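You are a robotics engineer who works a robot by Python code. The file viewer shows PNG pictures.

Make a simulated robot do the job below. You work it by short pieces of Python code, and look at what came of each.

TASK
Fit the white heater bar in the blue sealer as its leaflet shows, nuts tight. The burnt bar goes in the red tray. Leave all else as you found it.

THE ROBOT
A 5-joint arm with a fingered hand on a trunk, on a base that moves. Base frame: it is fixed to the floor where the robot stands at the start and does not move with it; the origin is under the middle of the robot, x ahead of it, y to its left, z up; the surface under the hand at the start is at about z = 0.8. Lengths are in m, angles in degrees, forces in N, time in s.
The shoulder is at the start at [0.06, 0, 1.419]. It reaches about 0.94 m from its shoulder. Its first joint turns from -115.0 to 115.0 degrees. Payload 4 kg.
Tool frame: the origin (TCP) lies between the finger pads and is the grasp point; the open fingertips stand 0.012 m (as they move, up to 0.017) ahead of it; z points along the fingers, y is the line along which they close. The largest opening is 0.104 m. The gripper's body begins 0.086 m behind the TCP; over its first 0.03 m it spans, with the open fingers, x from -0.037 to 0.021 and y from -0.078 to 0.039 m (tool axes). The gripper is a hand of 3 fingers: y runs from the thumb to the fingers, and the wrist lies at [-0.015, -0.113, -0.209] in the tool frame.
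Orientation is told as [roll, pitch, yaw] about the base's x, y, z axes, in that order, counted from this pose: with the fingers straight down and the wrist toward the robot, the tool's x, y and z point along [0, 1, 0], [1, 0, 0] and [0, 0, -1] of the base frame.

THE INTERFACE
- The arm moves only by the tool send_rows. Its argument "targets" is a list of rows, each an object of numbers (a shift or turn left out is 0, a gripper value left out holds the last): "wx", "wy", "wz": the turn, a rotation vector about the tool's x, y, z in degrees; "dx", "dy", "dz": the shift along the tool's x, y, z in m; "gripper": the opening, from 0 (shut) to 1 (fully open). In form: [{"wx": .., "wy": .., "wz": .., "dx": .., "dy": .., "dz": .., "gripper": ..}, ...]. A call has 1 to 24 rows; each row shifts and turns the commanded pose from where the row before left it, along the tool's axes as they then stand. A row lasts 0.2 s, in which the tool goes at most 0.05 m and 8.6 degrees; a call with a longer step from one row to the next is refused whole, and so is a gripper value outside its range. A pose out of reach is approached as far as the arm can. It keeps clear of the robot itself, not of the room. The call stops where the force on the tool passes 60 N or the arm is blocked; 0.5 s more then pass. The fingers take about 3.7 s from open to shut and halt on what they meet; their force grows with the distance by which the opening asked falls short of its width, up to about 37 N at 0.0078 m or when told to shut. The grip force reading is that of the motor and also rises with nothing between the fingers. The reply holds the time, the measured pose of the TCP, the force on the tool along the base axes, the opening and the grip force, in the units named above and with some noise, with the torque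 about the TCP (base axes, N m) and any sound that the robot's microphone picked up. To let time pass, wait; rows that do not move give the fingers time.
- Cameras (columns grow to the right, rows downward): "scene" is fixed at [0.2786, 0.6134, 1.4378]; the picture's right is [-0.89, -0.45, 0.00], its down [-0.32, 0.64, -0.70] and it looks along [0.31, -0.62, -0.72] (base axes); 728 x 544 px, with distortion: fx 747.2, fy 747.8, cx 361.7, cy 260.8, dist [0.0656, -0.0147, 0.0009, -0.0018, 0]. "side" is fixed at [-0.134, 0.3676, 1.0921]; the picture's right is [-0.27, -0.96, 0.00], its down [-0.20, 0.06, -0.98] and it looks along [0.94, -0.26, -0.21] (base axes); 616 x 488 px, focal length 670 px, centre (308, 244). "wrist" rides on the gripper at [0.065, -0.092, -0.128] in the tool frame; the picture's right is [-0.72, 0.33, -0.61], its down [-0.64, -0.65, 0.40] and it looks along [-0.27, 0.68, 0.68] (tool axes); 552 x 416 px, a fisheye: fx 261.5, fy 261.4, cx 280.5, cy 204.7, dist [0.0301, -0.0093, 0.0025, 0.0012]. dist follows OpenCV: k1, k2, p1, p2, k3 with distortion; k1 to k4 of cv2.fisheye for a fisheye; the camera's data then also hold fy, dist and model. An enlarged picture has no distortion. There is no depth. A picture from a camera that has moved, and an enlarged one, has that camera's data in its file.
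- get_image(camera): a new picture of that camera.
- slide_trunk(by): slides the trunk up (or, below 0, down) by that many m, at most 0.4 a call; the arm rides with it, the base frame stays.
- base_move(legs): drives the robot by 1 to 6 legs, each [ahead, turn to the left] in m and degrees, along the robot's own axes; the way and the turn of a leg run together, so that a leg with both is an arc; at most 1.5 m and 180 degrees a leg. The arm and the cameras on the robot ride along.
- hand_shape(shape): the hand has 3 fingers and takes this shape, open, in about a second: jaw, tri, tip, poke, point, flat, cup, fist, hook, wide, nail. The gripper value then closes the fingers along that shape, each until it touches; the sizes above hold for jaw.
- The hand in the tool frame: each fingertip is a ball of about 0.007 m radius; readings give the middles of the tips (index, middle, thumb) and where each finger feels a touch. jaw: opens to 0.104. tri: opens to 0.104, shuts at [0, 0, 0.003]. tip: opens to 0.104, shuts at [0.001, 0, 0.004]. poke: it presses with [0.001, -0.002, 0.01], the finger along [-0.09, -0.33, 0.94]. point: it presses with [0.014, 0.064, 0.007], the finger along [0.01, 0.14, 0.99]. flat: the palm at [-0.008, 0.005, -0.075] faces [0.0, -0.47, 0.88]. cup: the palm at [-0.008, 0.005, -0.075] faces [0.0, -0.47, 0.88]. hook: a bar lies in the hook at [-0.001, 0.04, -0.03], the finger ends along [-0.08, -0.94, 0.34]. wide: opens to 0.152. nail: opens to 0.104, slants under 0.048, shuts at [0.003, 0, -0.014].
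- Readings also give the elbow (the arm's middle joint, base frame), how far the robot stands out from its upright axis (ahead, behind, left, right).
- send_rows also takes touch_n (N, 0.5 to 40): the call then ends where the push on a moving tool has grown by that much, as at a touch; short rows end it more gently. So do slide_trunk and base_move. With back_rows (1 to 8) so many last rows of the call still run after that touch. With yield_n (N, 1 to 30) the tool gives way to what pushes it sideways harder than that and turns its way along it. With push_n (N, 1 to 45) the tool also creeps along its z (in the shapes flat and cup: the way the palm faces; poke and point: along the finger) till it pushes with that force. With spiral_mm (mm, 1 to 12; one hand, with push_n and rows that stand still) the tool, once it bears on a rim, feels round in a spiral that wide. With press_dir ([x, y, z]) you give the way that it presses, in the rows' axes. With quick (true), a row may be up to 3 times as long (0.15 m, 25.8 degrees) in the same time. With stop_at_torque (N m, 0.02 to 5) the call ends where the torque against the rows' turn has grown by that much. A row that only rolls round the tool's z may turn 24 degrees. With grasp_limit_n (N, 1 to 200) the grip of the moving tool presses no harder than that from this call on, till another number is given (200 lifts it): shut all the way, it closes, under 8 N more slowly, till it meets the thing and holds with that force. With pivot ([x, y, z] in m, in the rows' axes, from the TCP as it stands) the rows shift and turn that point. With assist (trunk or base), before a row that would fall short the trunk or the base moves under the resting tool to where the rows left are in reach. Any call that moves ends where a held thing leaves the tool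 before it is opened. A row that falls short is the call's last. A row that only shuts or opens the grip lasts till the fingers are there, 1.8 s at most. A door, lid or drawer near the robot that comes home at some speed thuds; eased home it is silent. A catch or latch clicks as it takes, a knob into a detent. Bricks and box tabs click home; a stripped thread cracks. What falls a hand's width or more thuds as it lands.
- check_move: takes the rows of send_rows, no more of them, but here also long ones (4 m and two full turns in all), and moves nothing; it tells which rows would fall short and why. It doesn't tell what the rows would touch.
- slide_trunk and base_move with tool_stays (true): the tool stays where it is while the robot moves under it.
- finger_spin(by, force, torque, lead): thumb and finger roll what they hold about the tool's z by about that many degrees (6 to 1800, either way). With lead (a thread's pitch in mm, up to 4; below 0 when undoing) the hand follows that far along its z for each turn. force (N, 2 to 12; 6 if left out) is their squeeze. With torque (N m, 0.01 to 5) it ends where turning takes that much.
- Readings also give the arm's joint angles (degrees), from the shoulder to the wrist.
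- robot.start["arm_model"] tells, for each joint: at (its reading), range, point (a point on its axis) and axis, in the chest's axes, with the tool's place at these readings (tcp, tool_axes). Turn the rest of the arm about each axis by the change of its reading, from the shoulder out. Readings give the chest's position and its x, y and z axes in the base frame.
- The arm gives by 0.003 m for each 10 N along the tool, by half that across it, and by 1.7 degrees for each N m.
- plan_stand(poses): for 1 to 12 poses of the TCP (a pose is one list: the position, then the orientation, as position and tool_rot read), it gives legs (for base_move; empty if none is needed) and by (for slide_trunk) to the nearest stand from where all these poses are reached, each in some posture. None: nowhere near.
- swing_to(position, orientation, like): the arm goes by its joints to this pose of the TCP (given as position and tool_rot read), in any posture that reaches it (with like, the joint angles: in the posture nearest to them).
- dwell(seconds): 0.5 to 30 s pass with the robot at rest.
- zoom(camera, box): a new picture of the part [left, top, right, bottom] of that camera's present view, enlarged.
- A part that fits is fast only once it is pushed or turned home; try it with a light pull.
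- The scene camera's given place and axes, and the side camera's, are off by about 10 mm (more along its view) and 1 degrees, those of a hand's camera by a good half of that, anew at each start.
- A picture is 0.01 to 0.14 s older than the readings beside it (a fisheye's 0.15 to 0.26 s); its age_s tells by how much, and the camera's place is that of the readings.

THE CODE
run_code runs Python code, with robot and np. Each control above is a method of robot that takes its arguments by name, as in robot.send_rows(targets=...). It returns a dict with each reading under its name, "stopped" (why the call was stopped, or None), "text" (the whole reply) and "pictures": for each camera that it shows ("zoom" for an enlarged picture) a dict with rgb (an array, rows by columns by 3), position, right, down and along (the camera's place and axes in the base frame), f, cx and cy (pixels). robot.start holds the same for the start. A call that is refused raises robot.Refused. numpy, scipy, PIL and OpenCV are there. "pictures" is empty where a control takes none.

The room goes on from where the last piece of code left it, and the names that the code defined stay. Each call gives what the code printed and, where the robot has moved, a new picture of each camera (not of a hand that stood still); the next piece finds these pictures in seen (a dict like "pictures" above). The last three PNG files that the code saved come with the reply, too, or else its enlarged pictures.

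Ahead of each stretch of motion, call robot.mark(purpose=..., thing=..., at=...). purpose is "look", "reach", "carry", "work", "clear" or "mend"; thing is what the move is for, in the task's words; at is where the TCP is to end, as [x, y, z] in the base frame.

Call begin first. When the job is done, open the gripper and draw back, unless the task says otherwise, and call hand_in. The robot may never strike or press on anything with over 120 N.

Request:
begin()

```text
The code runs in /workdir/runs/start0.
time_s: 0.0
position: [0.2792, 0.1821, 0.9511]
tool_rot: [3.0, -28.4, 33.8]
contact_force: [-0.8, 0.3, -0.5]
torque: [0.01, 0.03, 0.0]
opening: 0.1037
grasp_force: 0.0
shape: jaw
fingertips: [[0.0063, 0.0581, 0.0028], [-0.0105, 0.059, 0.0043], [-0.0007, -0.0583, 0.0019]]
joint angles: [-36.4, 97.3, 0.0, 132.5, 0.0, -115.2, 3.0]
elbow: [0.3277, 0.1983, 1.3371]
trunk travel left (down, up): [-0.932, 0.058]
robot x, y, heading: [-0.0023, -0.0008, -0.1]
stands out: [0.411, 0.286, 0.326, 0.326]
chest position: [-0.0008, 0.0003, 1.4185]
chest axes: [[1.0, 0.0, 0.0], [0.0, 1.0, -0.0002], [0.0, 0.0002, 1.0]]
at 0 s; pictures: scene, wrist, side
```

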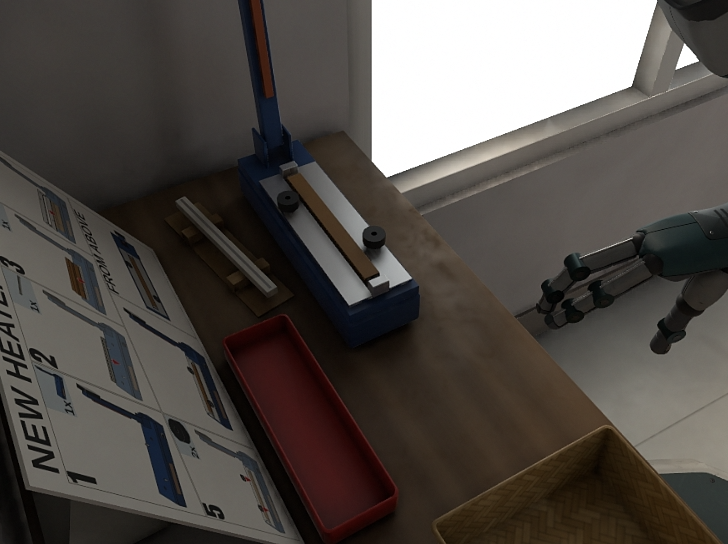

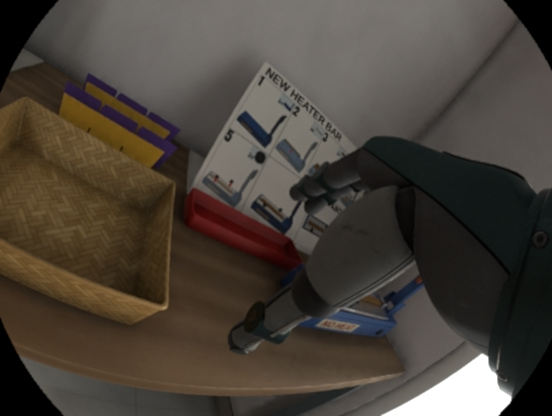

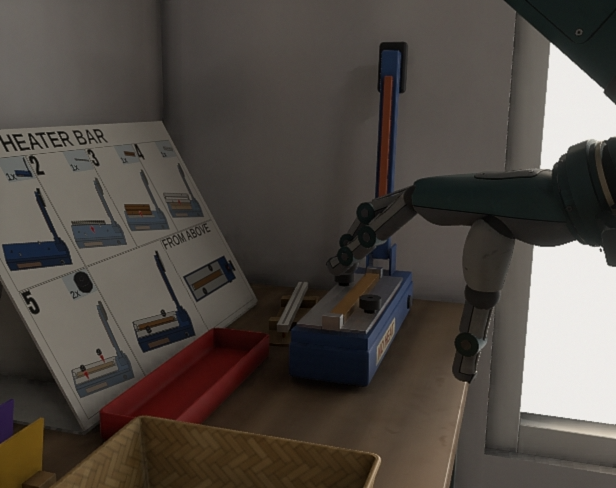

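```python
from PIL import Image
import cv2
print(robot.start.keys())
print(robot.start['arm_model'])
def save(p,name,gain=1.0,gamma=1.0):
    a=p['rgb'].astype(float)/255
    a=np.clip(a*gain,0,1)**gamma
    Image.fromarray((a*255).astype(np.uint8)).save(name)
def Z(cam,box,name,gain=1.3,gamma=0.75):
    r=robot.zoom(camera=cam,box=box); p=r['pictures']['zoom']; save(p,name,gain,gamma); return p
p=Z('side',[0,110,270,430],'a.png')
print(p['rgb'].shape,{k:v for k,v in p.items() if k!='rgb'})
p=Z('side',[0,140,135,290],'b.png')
p=Z('side',[100,130,235,270],'c.png')
for k,v in robot.start['pictures'].items(): print(k,{a:b for a,b in v.items() if a!='rgb'})
```

```text
dict_keys(['stopped', 'text', 'time_s', 'position', 'tool_rot', 'contact_force', 'torque', 'opening', 'grasp_force', 'shape', 'fingertips', 'joint angles', 'elbow', 'trunk travel left (down, up)', 'robot x, y, heading', 'stands out', 'chest position', 'chest axes', 'pictures', 'arm_model'])
{'at': [-36.44, 97.33, 0.0, 132.5, 0.0, -115.17, 3.01], 'range': [[-112.0, 112.0], [-18.0, 155.0], [0.0, 0.0], [2.0, 147.0], [0.0, 0.0], [-115.0, 115.0], [-172.0, 172.0]], 'point': [[0.06, -0.0002, -0.0999], [0.06, -0.0002, 0.0001], [0.1412, 0.0598, -0.0129], [0.3269, 0.1969, -0.0803], [0.2766, 0.1597, -0.182], [0.1283, 0.0503, -0.3376], [0.1795, 0.0881, -0.3668]], 'axis': [[0.0, 0.0002, -1.0], [-0.5939, 0.8045, 0.0001], [0.0, 0.0, 0.0], [-0.5939, 0.8045, 0.0001], [0.0, 0.0, 0.0], [-0.5939, 0.8045, 0.0001], [0.7311, 0.5398, -0.4172]], 'slides': [False, False, False, False, False, False, False], 'tcp': [0.2788, 0.1824, -0.4671], 'tool_axes': [[-0.5755, 0.8164, 0.0479], [0.7327, 0.4886, 0.4738], [0.3634, 0.3077, -0.8794]]}
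(488, 616, 3) {'position': array([-0.134 ,  0.3676,  1.0921]), 'right': array([-0.2687, -0.9632,  0.    ]), 'down': array([-0.1987,  0.0554, -0.9785]), 'along': array([ 0.9425, -0.263 , -0.2063]), 'f': 1022.3, 'cx': 469.7, 'cy': 204.3, 'age_s': 0.029}
scene {'position': array([0.2786, 0.6134, 1.4378]), 'right': array([-0.8926, -0.4509,  0.    ]), 'down': array([-0.3228,  0.6389, -0.6983]), 'along': array([ 0.3149, -0.6233, -0.7158]), 'f': 747.2, 'cx': 361.7, 'cy': 260.8, 'fy': 747.8, 'dist': array([ 0.0656, -0.0147,  0.0009, -0.0018,  0.    ]), 'model': 'radial', 'age_s': 0.032}
wrist {'position': array([0.1264, 0.1508, 1.0225]), 'right': array([ 0.4308, -0.6173,  0.6583]), 'down': array([ 0.0366, -0.7169, -0.6962]), 'along': array([ 0.9017,  0.324 , -0.2863]), 'f': 261.5, 'cx': 280.5, 'cy': 204.7, 'fy': 261.4, 'dist': array([ 0.0301, -0.0093,  0.0025,  0.0012]), 'model': 'fisheye', 'age_s': 0.158}
side {'position': array([-0.134 ,  0.3676,  1.0921]), 'right': array([-0.2687, -0.9632,  0.    ]), 'down': array([-0.1987,  0.0554, -0.9785]), 'along': array([ 0.9425, -0.263 , -0.2063]), 'f': 670.4, 'cx': 308.0, 'cy': 244.0, 'age_s': 0.029}
at 0 s; pictures: a.png, b.png, c.png
```

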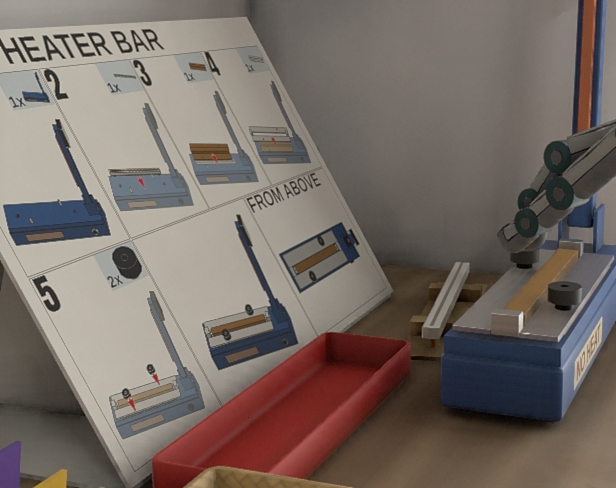

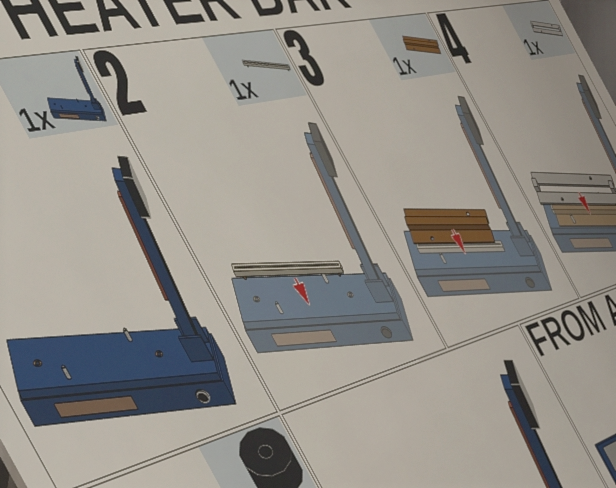

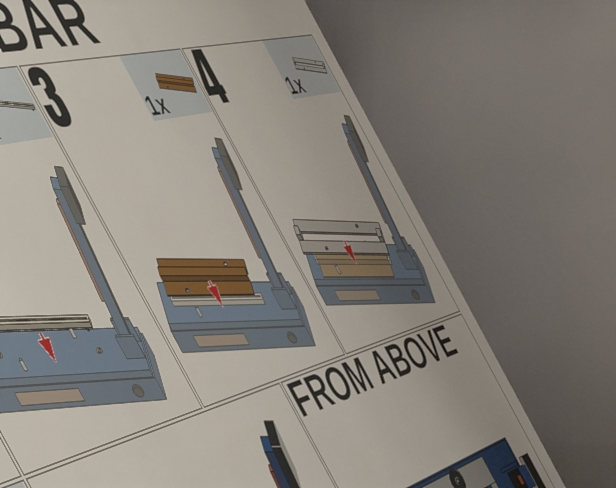

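```python
p=Z('side',[55,205,130,255],'a.png')
p=Z('side',[112,190,182,240],'b.png')
p=Z('side',[152,178,212,226],'c.png')
```

```text
at 0 s; pictures: a.png, b.png, c.png
```

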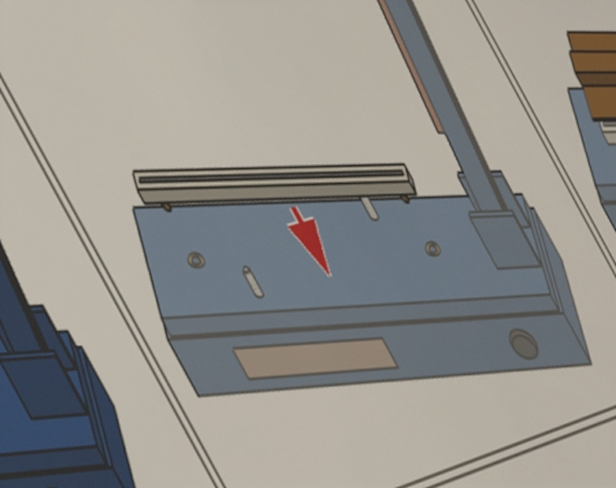

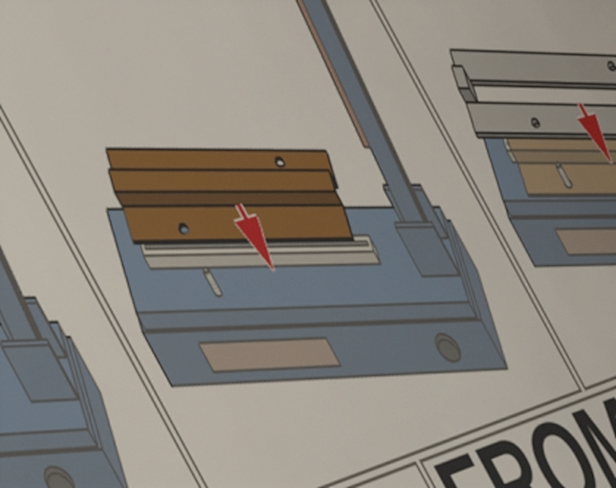

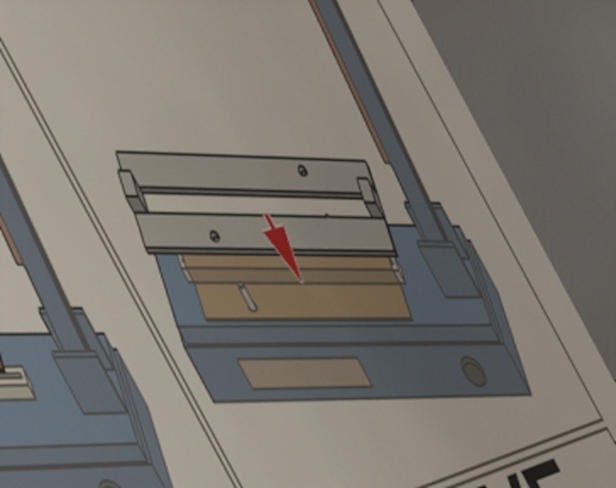

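```python
p=Z('scene',[220,140,450,350],'a.png')
p=Z('scene',[150,185,310,325],'b.png')
p=Z('side',[260,250,420,390],'c.png')
```

```text
at 0 s; pictures: a.png, b.png, c.png
```

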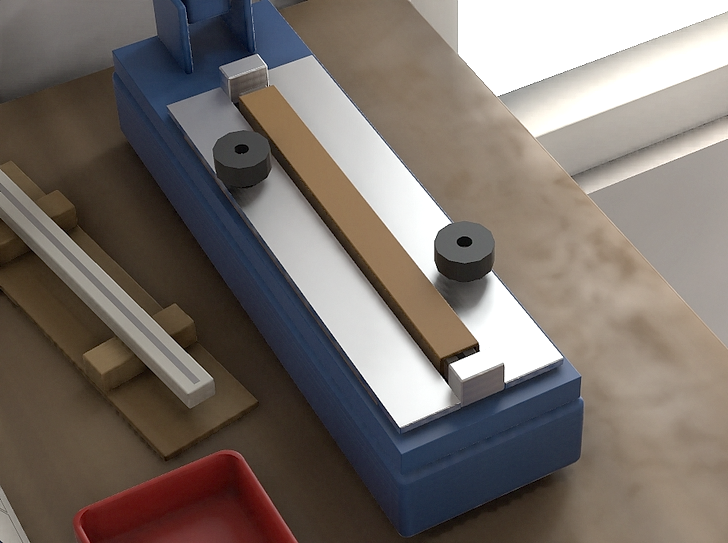

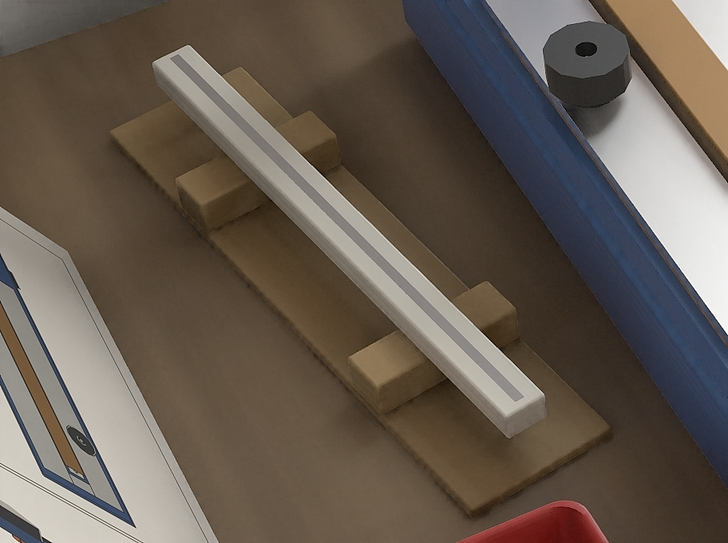

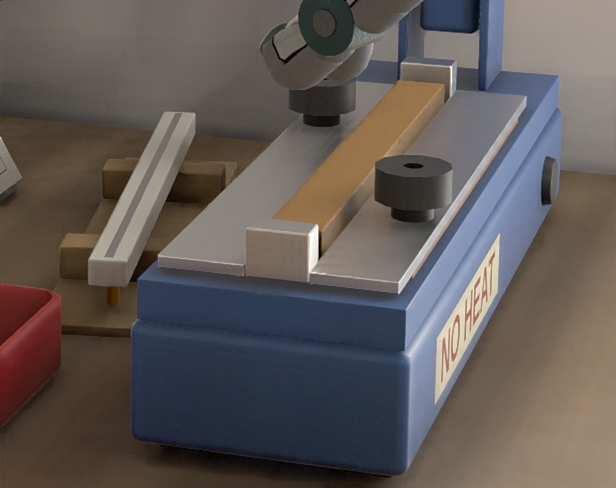

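```python
p=Z('side',[50,320,150,410],'a.png')
p=Z('side',[120,285,205,360],'b.png')
p=Z('side',[175,245,245,305],'c.png')
```

```text
at 0 s; pictures: a.png, b.png, c.png
```

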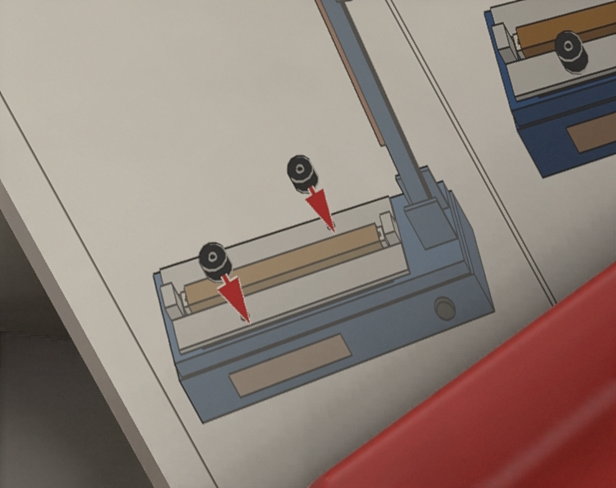

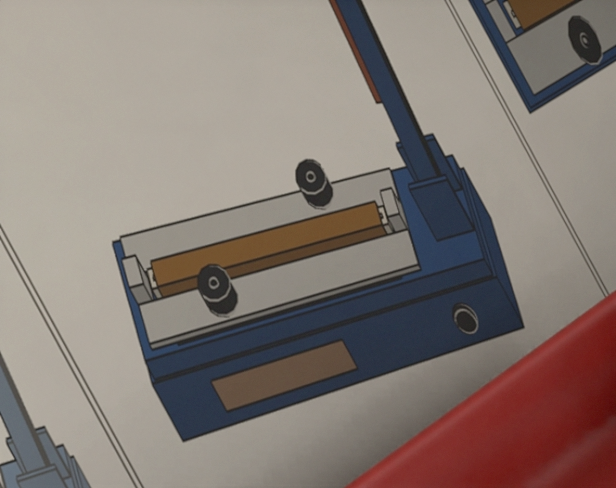

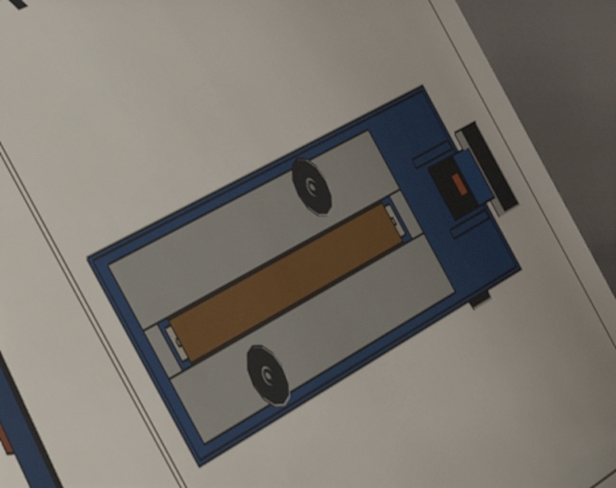

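```python
for c,n in (('scene','a'),('side','b'),('wrist','c')):
    p=robot.get_image(camera=c)['pictures'][c]
    a=p['rgb'].astype(float)/255
    a=np.clip(a*1.5,0,1)**0.7
    im=Image.fromarray((a*255).astype(np.uint8)); im=im.resize((im.width*2,im.height*2),Image.LANCZOS); im.save(n+'.png')
```

```text
at 0 s; pictures: a.png, b.png, c.png
```

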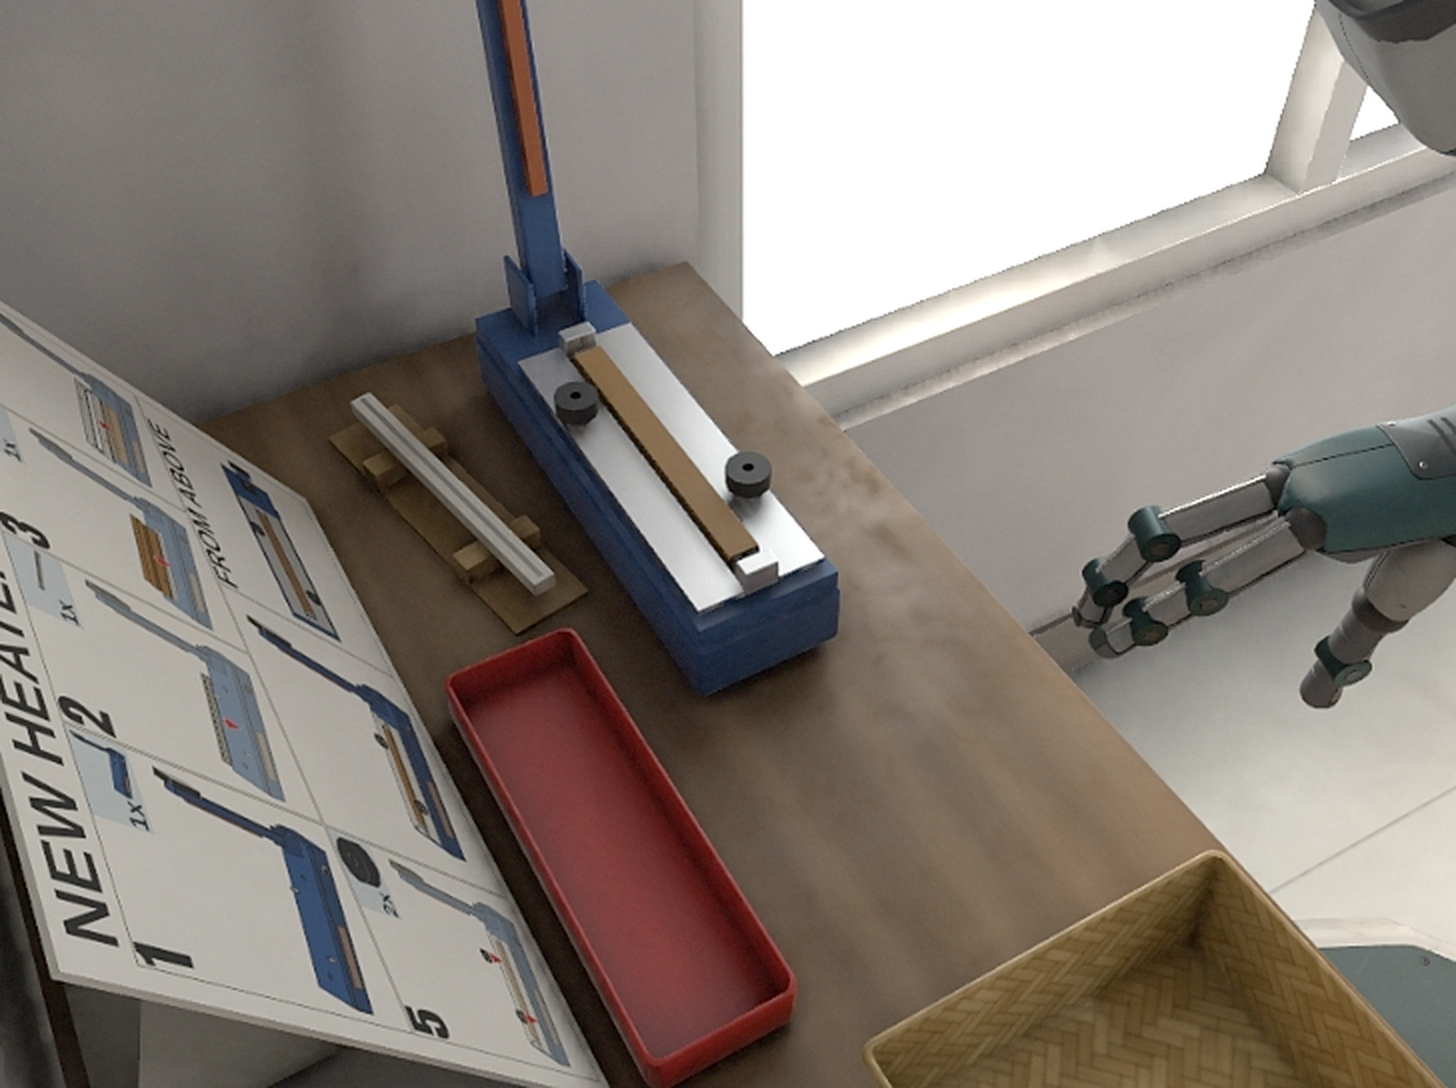

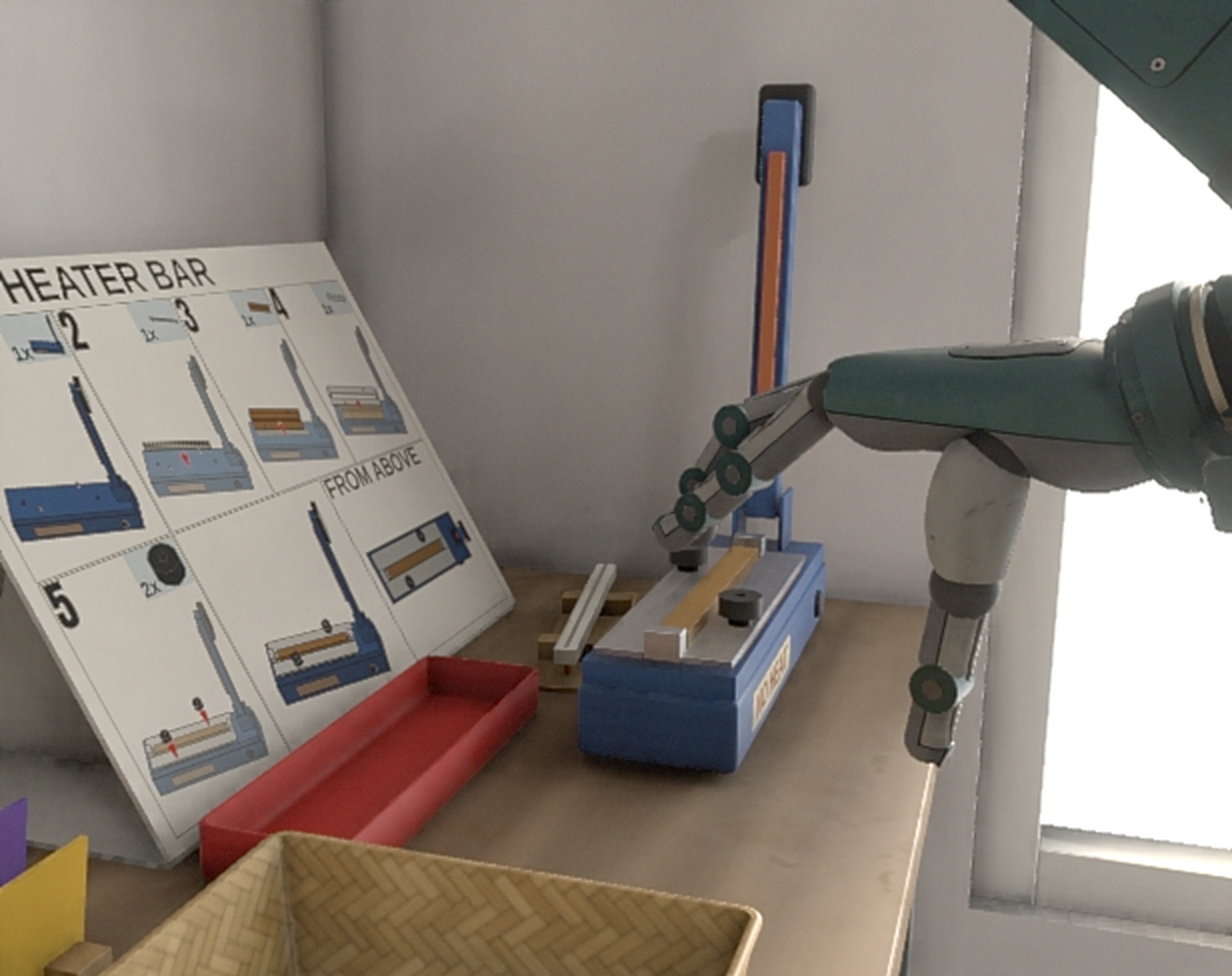

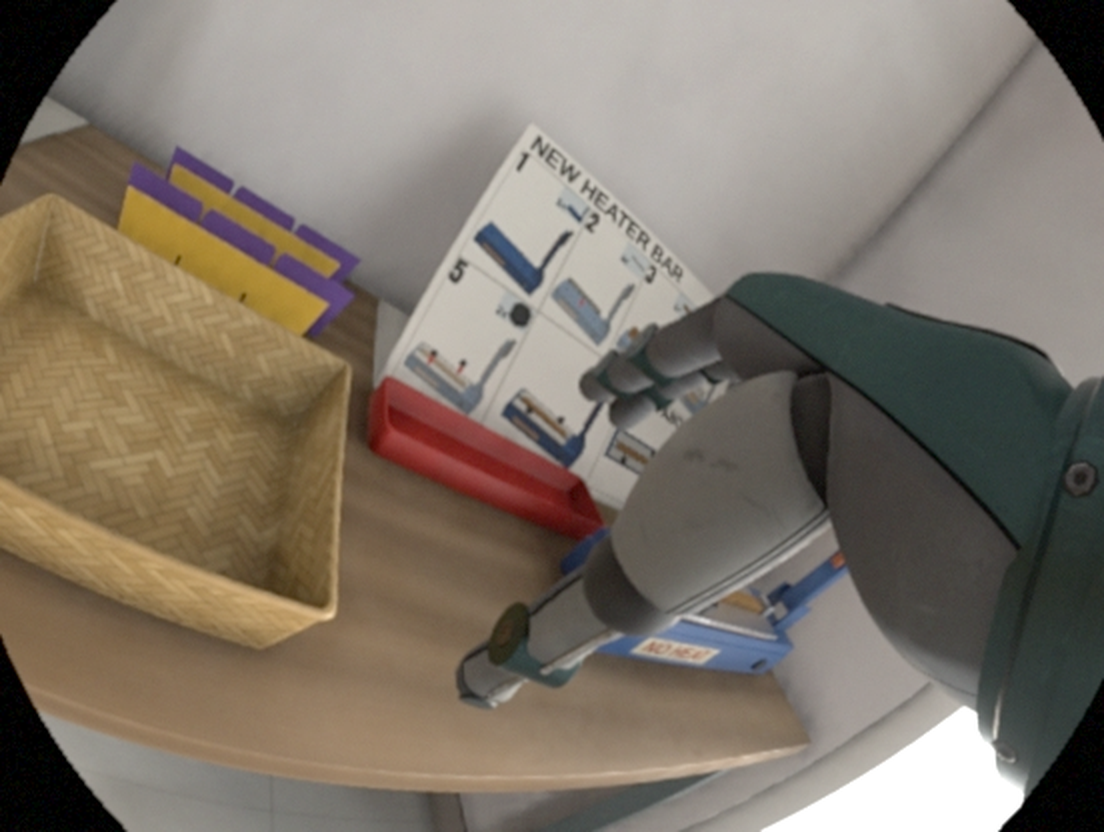

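```python
from scipy.spatial.transform import Rotation as Rot
from scipy.optimize import least_squares
np.set_printoptions(precision=4,suppress=True,linewidth=150)
def ray(p,u,v):
    if p.get('model')=='fisheye':
        K=np.array([[p['f'],0,p['cx']],[0,p['fy'],p['cy']],[0,0,1]])
        x,y=cv2.fisheye.undistortPoints(np.array([[[u,v]]],float),K,np.array(p['dist']))[0,0]
    elif p.get('model')=='radial':
        K=np.array([[p['f'],0,p['cx']],[0,p['fy'],p['cy']],[0,0,1]])
        x,y=cv2.undistortPoints(np.array([[[u,v]]],float),K,np.array(p['dist']))[0,0]
    else:
        x=(u-p['cx'])/p['f']; y=(v-p['cy'])/p['f']
    d=x*np.array(p['right'])+y*np.array(p['down'])+np.array(p['along'])
    return np.array(p['position']),d/np.linalg.norm(d)
def tri(*rays):
    A=np.zeros((3,3));b=np.zeros(3)
    for o,d in rays:
        M=np.eye(3)-np.outer(d,d);A+=M;b+=M@o
    x=np.linalg.solve(A,b)
    return x,[round(float(np.linalg.norm(np.cross(x-o,d)))*1000,1) for o,d in rays]
def onz(r,z):
    o,d=r; return o+d*(z-o[2])/d[2]
S1=Z('scene',[220,140,450,350],'a.png')
S2=Z('scene',[150,185,310,325],'x.png')
D1=Z('side',[260,250,420,390],'b.png')
W1=Z('wrist',[275,255,425,365],'c.png')
print({k:v for k,v in W1.items() if k!='rgb'})
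pts={'nutA':((465,241),(414,165)),'frameNL':((400,428),(158,255)),'frameNR':((564,359),(399,281)),'frameFR':((313,56),(527,96)),
'topNL':((402,453),(138,279)),'topNR':((581,376),(406,311)),'blkNL':((463,381),(246,229)),'blkNR':((504,363),(309,233))}
for k,(a,b) in pts.items(): print(k,*tri(ray(S1,*a),ray(D1,*b)))
for k,(a,b) in {'barNL':((505,417),(88,260)),'barNR':((546,396),(126,262)),'barFL':((152,63),(164,112)),'barFR':((189,45),(196,113))}.items(): print(k,*tri(ray(S2,*a),ray(D1,*b)))
```

```text
{'position': array([0.1264, 0.1508, 1.0225]), 'right': array([ 0.4308, -0.6173,  0.6583]), 'down': array([ 0.0366, -0.7169, -0.6962]), 'along': array([ 0.9017,  0.324 , -0.2863]), 'f': 756.9, 'cx': 17.7, 'cy': -94.1, 'age_s': 0.158}
nutA [0.5238 0.1067 0.8905] [8.9, 8.9]
frameNL [0.5078 0.1938 0.8735] [8.4, 8.4]
frameNR [0.467  0.1329 0.8736] [8.4, 8.4]
frameFR [0.6477 0.0139 0.8754] [9.6, 9.6]
topNL [0.5034 0.2008 0.8683] [8.6, 8.6]
topNR [0.4592 0.1333 0.8675] [8.7, 8.7]
blkNL [0.4928 0.1708 0.8847] [8.7, 8.7]
blkNR [0.4829 0.155  0.8849] [8.3, 8.3]
barNL [0.608  0.1918 0.8394] [9.0, 9.0]
barNR [0.602  0.18   0.8395] [8.9, 8.9]
barFL [0.781  0.1188 0.8419] [9.8, 9.8]
barFR [0.7762 0.1064 0.8417] [9.6, 9.6]
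at 0 s; pictures: x.png, b.png, c.png
```

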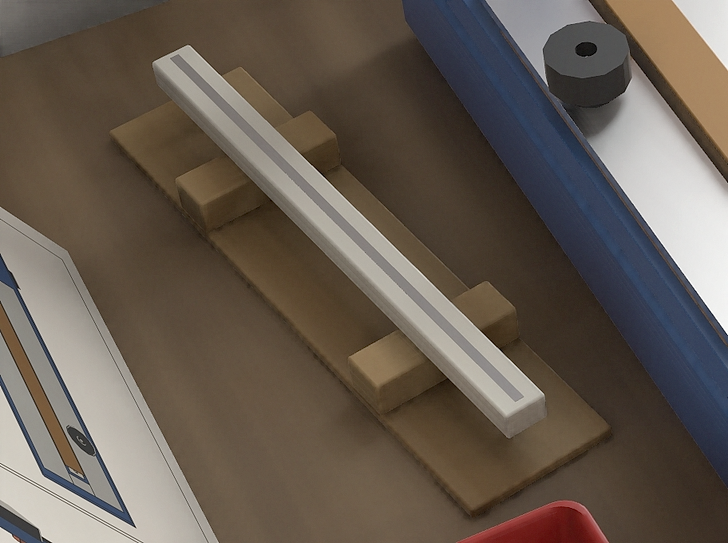

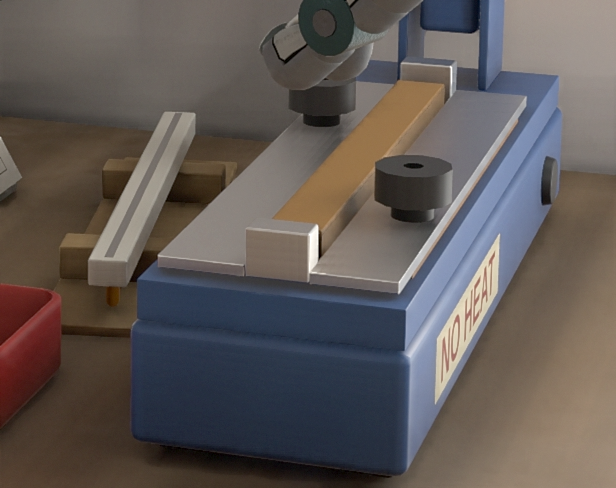

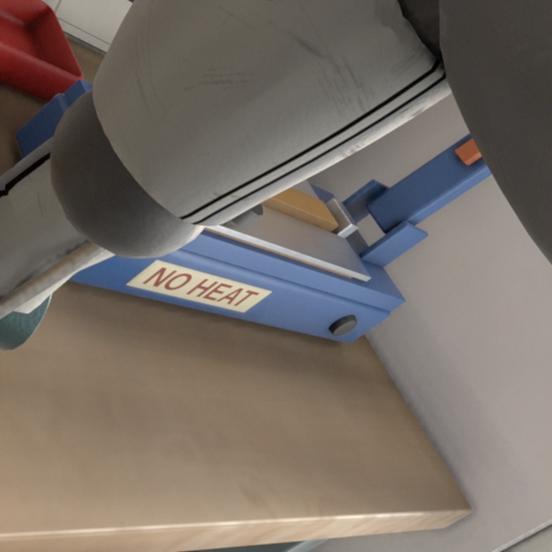

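```python
SC=robot.start['pictures']['scene']; SD=robot.start['pictures']['side']; WR=robot.start['pictures']['wrist']
for n,uv,z in [('table corner',(343,131),.8),('edge',(608,424),.8),('edge mid',(480,283),.8),('table far edge',(100,211),.8),('leaf1',(152,248),.8),('leaf2',(303,541),.8),
 ('tray1',(224,338),.83),('tray2',(286,313),.83),('tray3',(398,495),.83),('tray4',(325,532),.83),('bask1',(608,425),.9),('bask2',(433,524),.9),('floorwall',(540,335),0),('base',(690,472),0.25),('sill',(420,210),.65),('sill2',(728,92),.65)]:
    print(n,onz(ray(SC,*uv),z))
for n,uv,z in [('table corner',(463,303),.8),('edge',(447,486),.8),('edge',(466,385),.8),('leaf1',(257,303),.8),('leaf2',(82,433),.8),('corner',(162,280),.8)]:
    print('side',n,onz(ray(SD,*uv),z))
print(tri(ray(SC,608,425),ray(SD,380,456),ray(WR,168,307)))
print(tri(ray(SC,433,524),ray(SD,140,416),ray(WR,175,182)))
print(tri(ray(SC,343,131),ray(WR,404,371)))
print('window corner',tri(ray(SC,372,100),ray(SD,535,200)))
for uv in [(229,397),(234,413),(150,392),(30,365),(330,385)]: print(uv,onz(ray(WR,*uv),0),onz(ray(WR,*uv),.8))
H1=Z('scene',[525,190,728,365],'a.png')
H2=Z('side',[315,160,445,290],'b.png')
H3=Z('side',[410,280,530,395],'c.png')
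```

```text
table corner [ 0.7001 -0.1616  0.8   ]
edge [0.2442 0.1479 0.8   ]
edge mid [0.4207 0.0282 0.8   ]
table far edge [0.8937 0.1285 0.8   ]
leaf1 [0.7945 0.1526 0.8   ]
leaf2 [0.4516 0.3835 0.8   ]
tray1 [0.6224 0.2469 0.83  ]
tray2 [0.5829 0.1895 0.83  ]
tray3 [0.3902 0.3226 0.83  ]
tray4 [0.4309 0.3795 0.83  ]
bask1 [0.2494 0.2218 0.9   ]
bask2 [0.3445 0.365  0.9   ]
floorwall [ 0.4081 -0.6094  0.    ]
base [ 0.0677 -0.2235  0.25  ]
sill [ 0.5935 -0.2139  0.65  ]
sill2 [ 0.2158 -0.7692  0.65  ]
side table corner [ 0.728  -0.1127  0.8   ]
side edge [0.2915 0.1365 0.8   ]
side edge [0.4595 0.0285 0.8   ]
side leaf1 [0.8104 0.1829 0.8   ]
side leaf2 [0.4579 0.4144 0.8   ]
side corner [0.9836 0.3109 0.8   ]
(array([0.2484, 0.2047, 0.865 ]), [6.8, 7.7, 1.3])
(array([0.3486, 0.3563, 0.8653]), [6.7, 8.2, 2.0])
(array([ 0.6914, -0.1427,  0.8104]), [4.1, 4.1])
window corner (array([ 0.6033, -0.1056,  0.9488]), [36.2, 36.2])
(229, 397) [ 0.9185 -0.0142  0.    ] [0.2988 0.1149 0.8   ]
(234, 413) [ 0.8817 -0.0842  0.    ] [0.2908 0.0997 0.8   ]
(150, 392) [0.6091 0.1892 0.    ] [0.2314 0.1592 0.8   ]
(30, 365) [0.2321 0.4331 0.    ] [0.1494 0.2122 0.8   ]
(330, 385) [ 1.6079 -0.4319  0.    ] [0.4488 0.024  0.8   ]
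at 0 s; pictures: a.png, b.png, c.png
```

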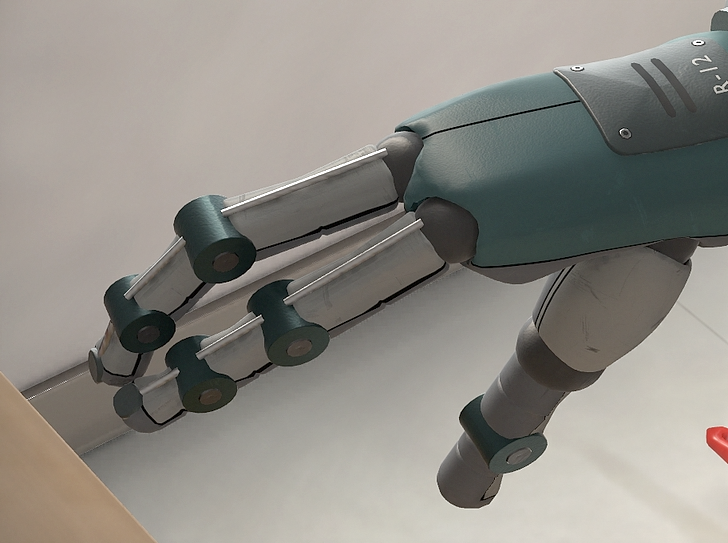

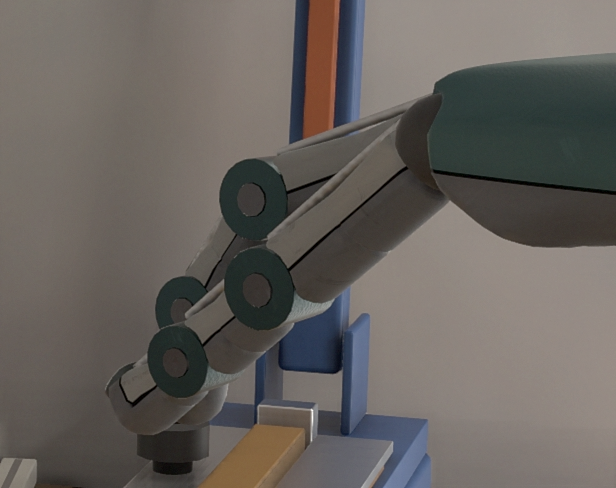

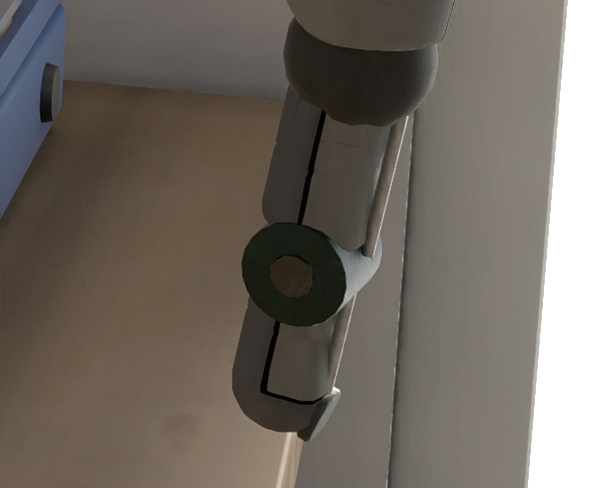

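```python
REF={}
def ZC(cam,c,k,name,gain=1.3,gamma=0.75):
    W,H={'scene':(728,544),'side':(616,488),'wrist':(552,416)}[cam]
    w,h=W/k,H/k
    l=min(max(c[0]-w/2,0),W-w); t=min(max(c[1]-h/2,0),H-h)
    return Z(cam,[int(round(l)),int(round(t)),int(round(l+w)),int(round(t+h))],name,gain,gamma)
REF['sN']=ZC('scene',(372,270),6,'a.png',1.0,0.75)
REF['sF']=ZC('scene',(285,180),6,'b.png',1.0,0.75)
REF['dN']=ZC('side',(340,315),6,'c.png')
```

```text
at 0 s; pictures: a.png, b.png, c.png
```

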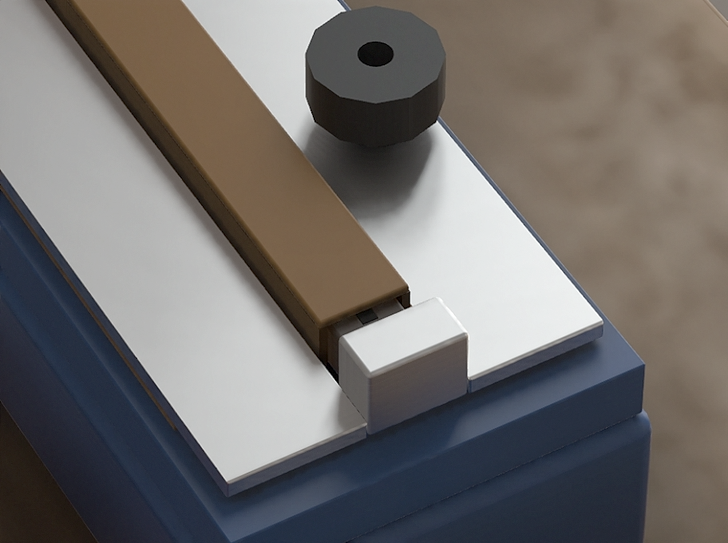

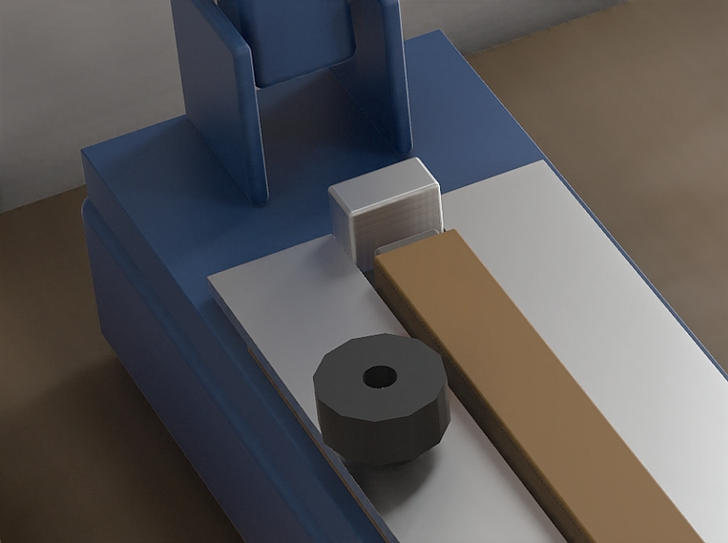

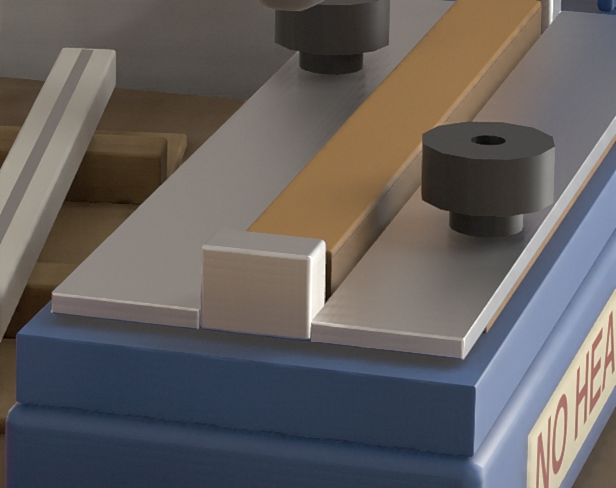

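```python
B1=Z('scene',[500,290,728,544],'a.png',1.5,0.7)
B2=Z('wrist',[40,330,400,416],'b.png',1.5,0.7)
B3=Z('scene',[330,0,728,340],'c.png',1.2,0.8)
```

```text
at 0 s; pictures: a.png, b.png, c.png
```

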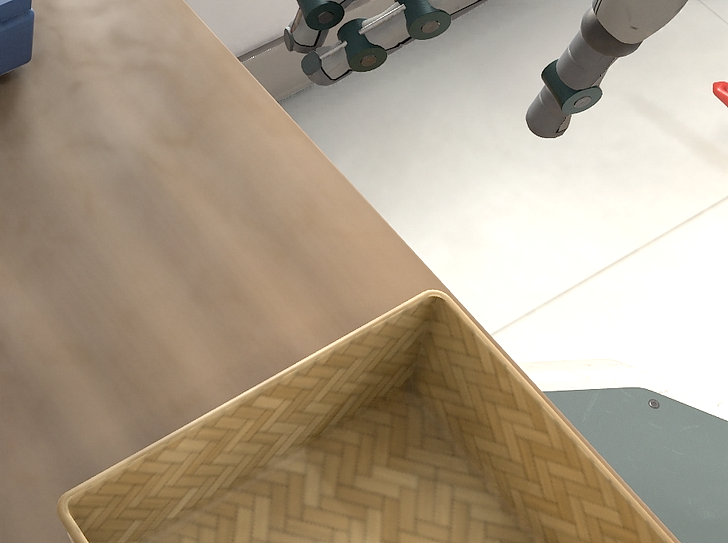

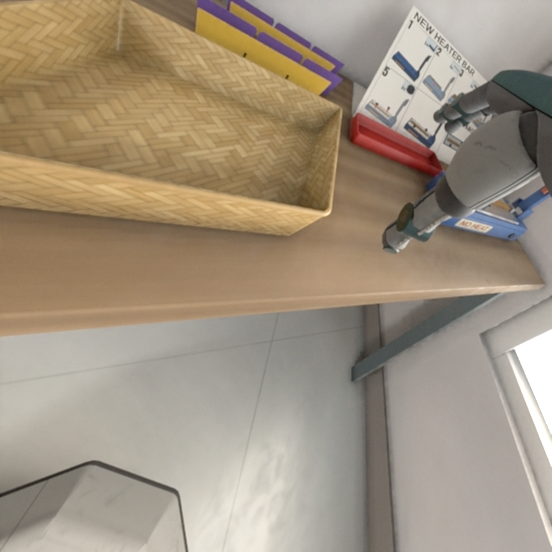

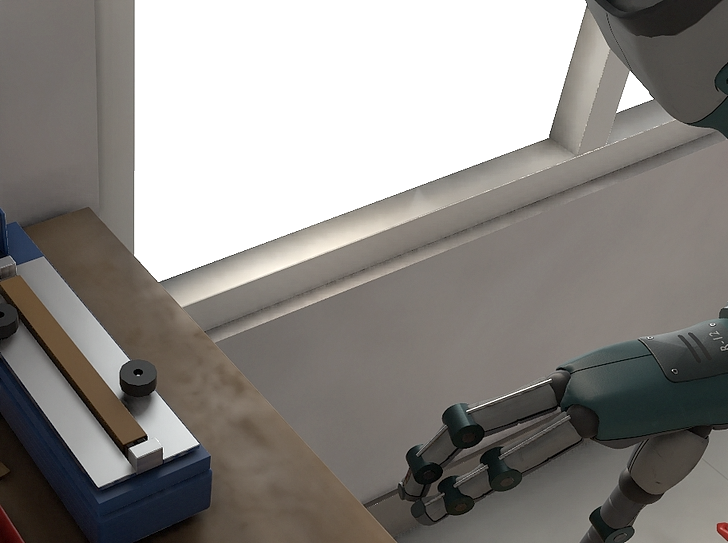

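```python
TH=np.radians(-33.5); U=np.array([np.cos(TH),np.sin(TH),0]); V=np.array([-np.sin(TH),np.cos(TH),0]); UP=np.array([0,0,1.])
def uvz(p): return np.array([p@U,p@V,p[2]])
for z in (0.05,0.1,0.15):
    print(z,[onz(ray(B2,*uv),z)[:2] for uv in [(0,494),(93,461),(178,490),(187,551)]])
print('leg',uvz(onz(ray(B2,352,380),0)),uvz(onz(ray(B2,351,366),0)),'skirt',uvz(onz(ray(B2,367,520),0)),uvz(onz(ray(B2,364,320),0)))
for z in (0.2,0.25,0.3): print([onz(ray(B1,*uv),z)[:2] for uv in [(545,392),(640,387),(727,420),(600,360),(520,366)]])
R0=np.array([[0,1,0],[1,0,0],[0,0,-1.]]).T
def Rof(rpy): return Rot.from_euler('xyz',rpy,degrees=True).as_matrix()@R0
def rpyof(R): return Rot.from_matrix(R@R0.T).as_euler('xyz',degrees=True)
st=robot.start
print(Rof(st['tool_rot']).T)
def proj(p,X):
    d=np.array(X)-p['position']; return np.array([p['cx']+p['f']*(d@p['right'])/(d@p['along']),p['cy']+p['f']*(d@p['down'])/(d@p['along'])])
for t in st['fingertips']:
    X=np.array(st['position'])+Rof(st['tool_rot'])@t
    print(X,proj(H1,X),proj(H2,X),proj(H3,X))
B4=Z('wrist',[0,300,552,416],'a.png',1.5,0.7)
W2=Z('wrist',[210,150,360,370],'b.png',1.5,0.7)
print({k:v for k,v in W2.items() if k!='rgb'})
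for t in st['fingertips']:
    X=np.array(st['position'])+Rof(st['tool_rot'])@t
    print(proj(W2,X))
Z('scene',[680,280,728,340],'c.png',1,1);
```

```text
0.05 [array([0.1413, 0.2545]), array([0.2179, 0.2072]), array([0.3021, 0.0611]), array([ 0.3012, -0.0264])]
0.1 [array([0.1405, 0.2491]), array([0.2132, 0.2043]), array([0.2931, 0.0657]), array([ 0.2922, -0.0173])]
0.15 [array([0.1398, 0.2438]), array([0.2085, 0.2014]), array([0.284 , 0.0703]), array([ 0.2832, -0.0082])]
leg [0.6384 0.2901 0.    ] [0.634  0.3245 0.    ] skirt [0.6864 0.033  0.    ] [0.6944 0.4477 0.    ]
[array([ 0.105 , -0.2301]), array([ 0.0345, -0.2709]), array([-0.035 , -0.2722]), array([ 0.0692, -0.2817]), array([ 0.1289, -0.2451])]
[array([ 0.112, -0.196]), array([ 0.0444, -0.2351]), array([-0.0223, -0.2365]), array([ 0.0777, -0.2455]), array([ 0.135 , -0.2105])]
[array([ 0.119 , -0.1619]), array([ 0.0542, -0.1994]), array([-0.0096, -0.2007]), array([ 0.0861, -0.2094]), array([ 0.141 , -0.1758])]
[[-0.5762  0.816   0.046 ]
 [ 0.731   0.4893  0.4756]
 [ 0.3656  0.3077 -0.8784]]
[0.3191 0.2165 0.9766] [109.8296 438.5654] [159.6291 390.4963] [-241.5642  -67.7937]
[0.3299 0.2037 0.9749] [ 82.8384 393.3263] [203.1873 382.2023] [-192.3234  -77.1697]
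[0.2377 0.1536 0.9217] [429.0522 508.8116] [643.0675 777.0433] [304.9432 369.1819]
{'position': array([0.1264, 0.1508, 1.0225]), 'right': array([ 0.4308, -0.6173,  0.6583]), 'down': array([ 0.0366, -0.7169, -0.6962]), 'along': array([ 0.9017,  0.324 , -0.2863]), 'f': 571.1, 'cx': 263.4, 'cy': 124.5, 'age_s': 0.158}
[296.8213 102.2999]
[326.5102 131.5489]
[174.9339 441.7319]
at 0 s; pictures: a.png, b.png, c.png
```

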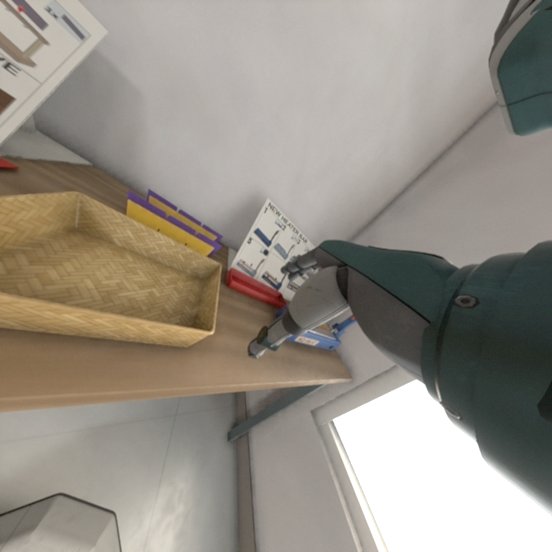

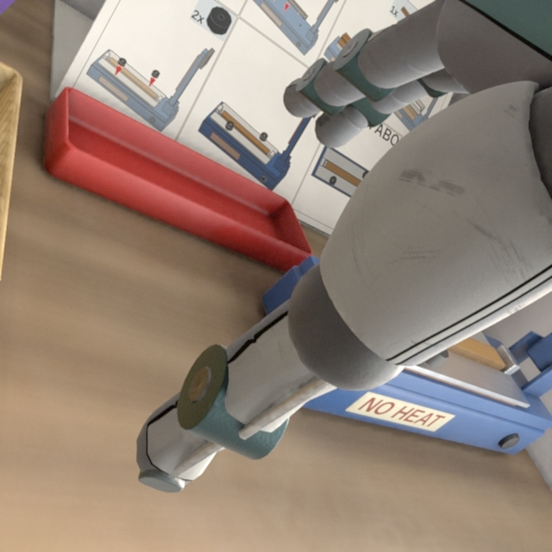

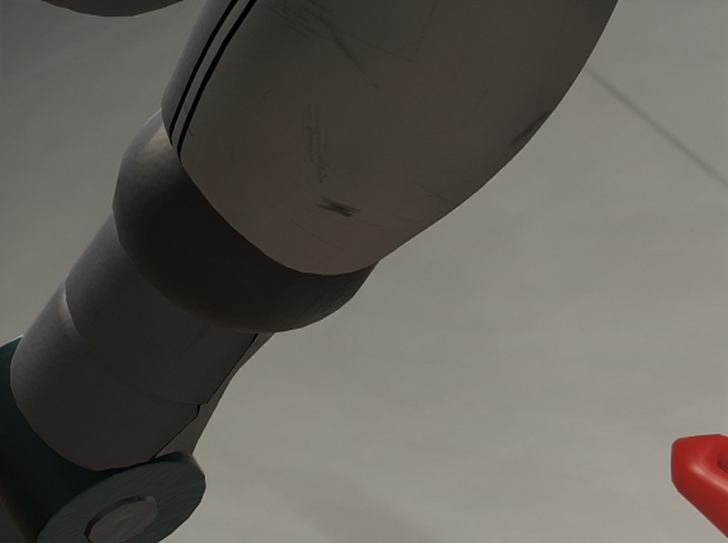

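```python
B5=Z('scene',[660,200,728,500],'a.png',1.1,0.8)
B6=Z('side',[540,200,616,488],'b.png',1.3,0.7)
for z in (0,0.1,0.3,0.7): print(z,uvz(onz(ray(SC,725,319),z)))
```

```text
0 [ 0.4937 -0.7104  0.    ]
0.1 [ 0.452  -0.6147  0.1   ]
0.3 [ 0.3685 -0.4233  0.3   ]
0.7 [ 0.2016 -0.0406  0.7   ]
at 0 s; pictures: a.png, b.png
```

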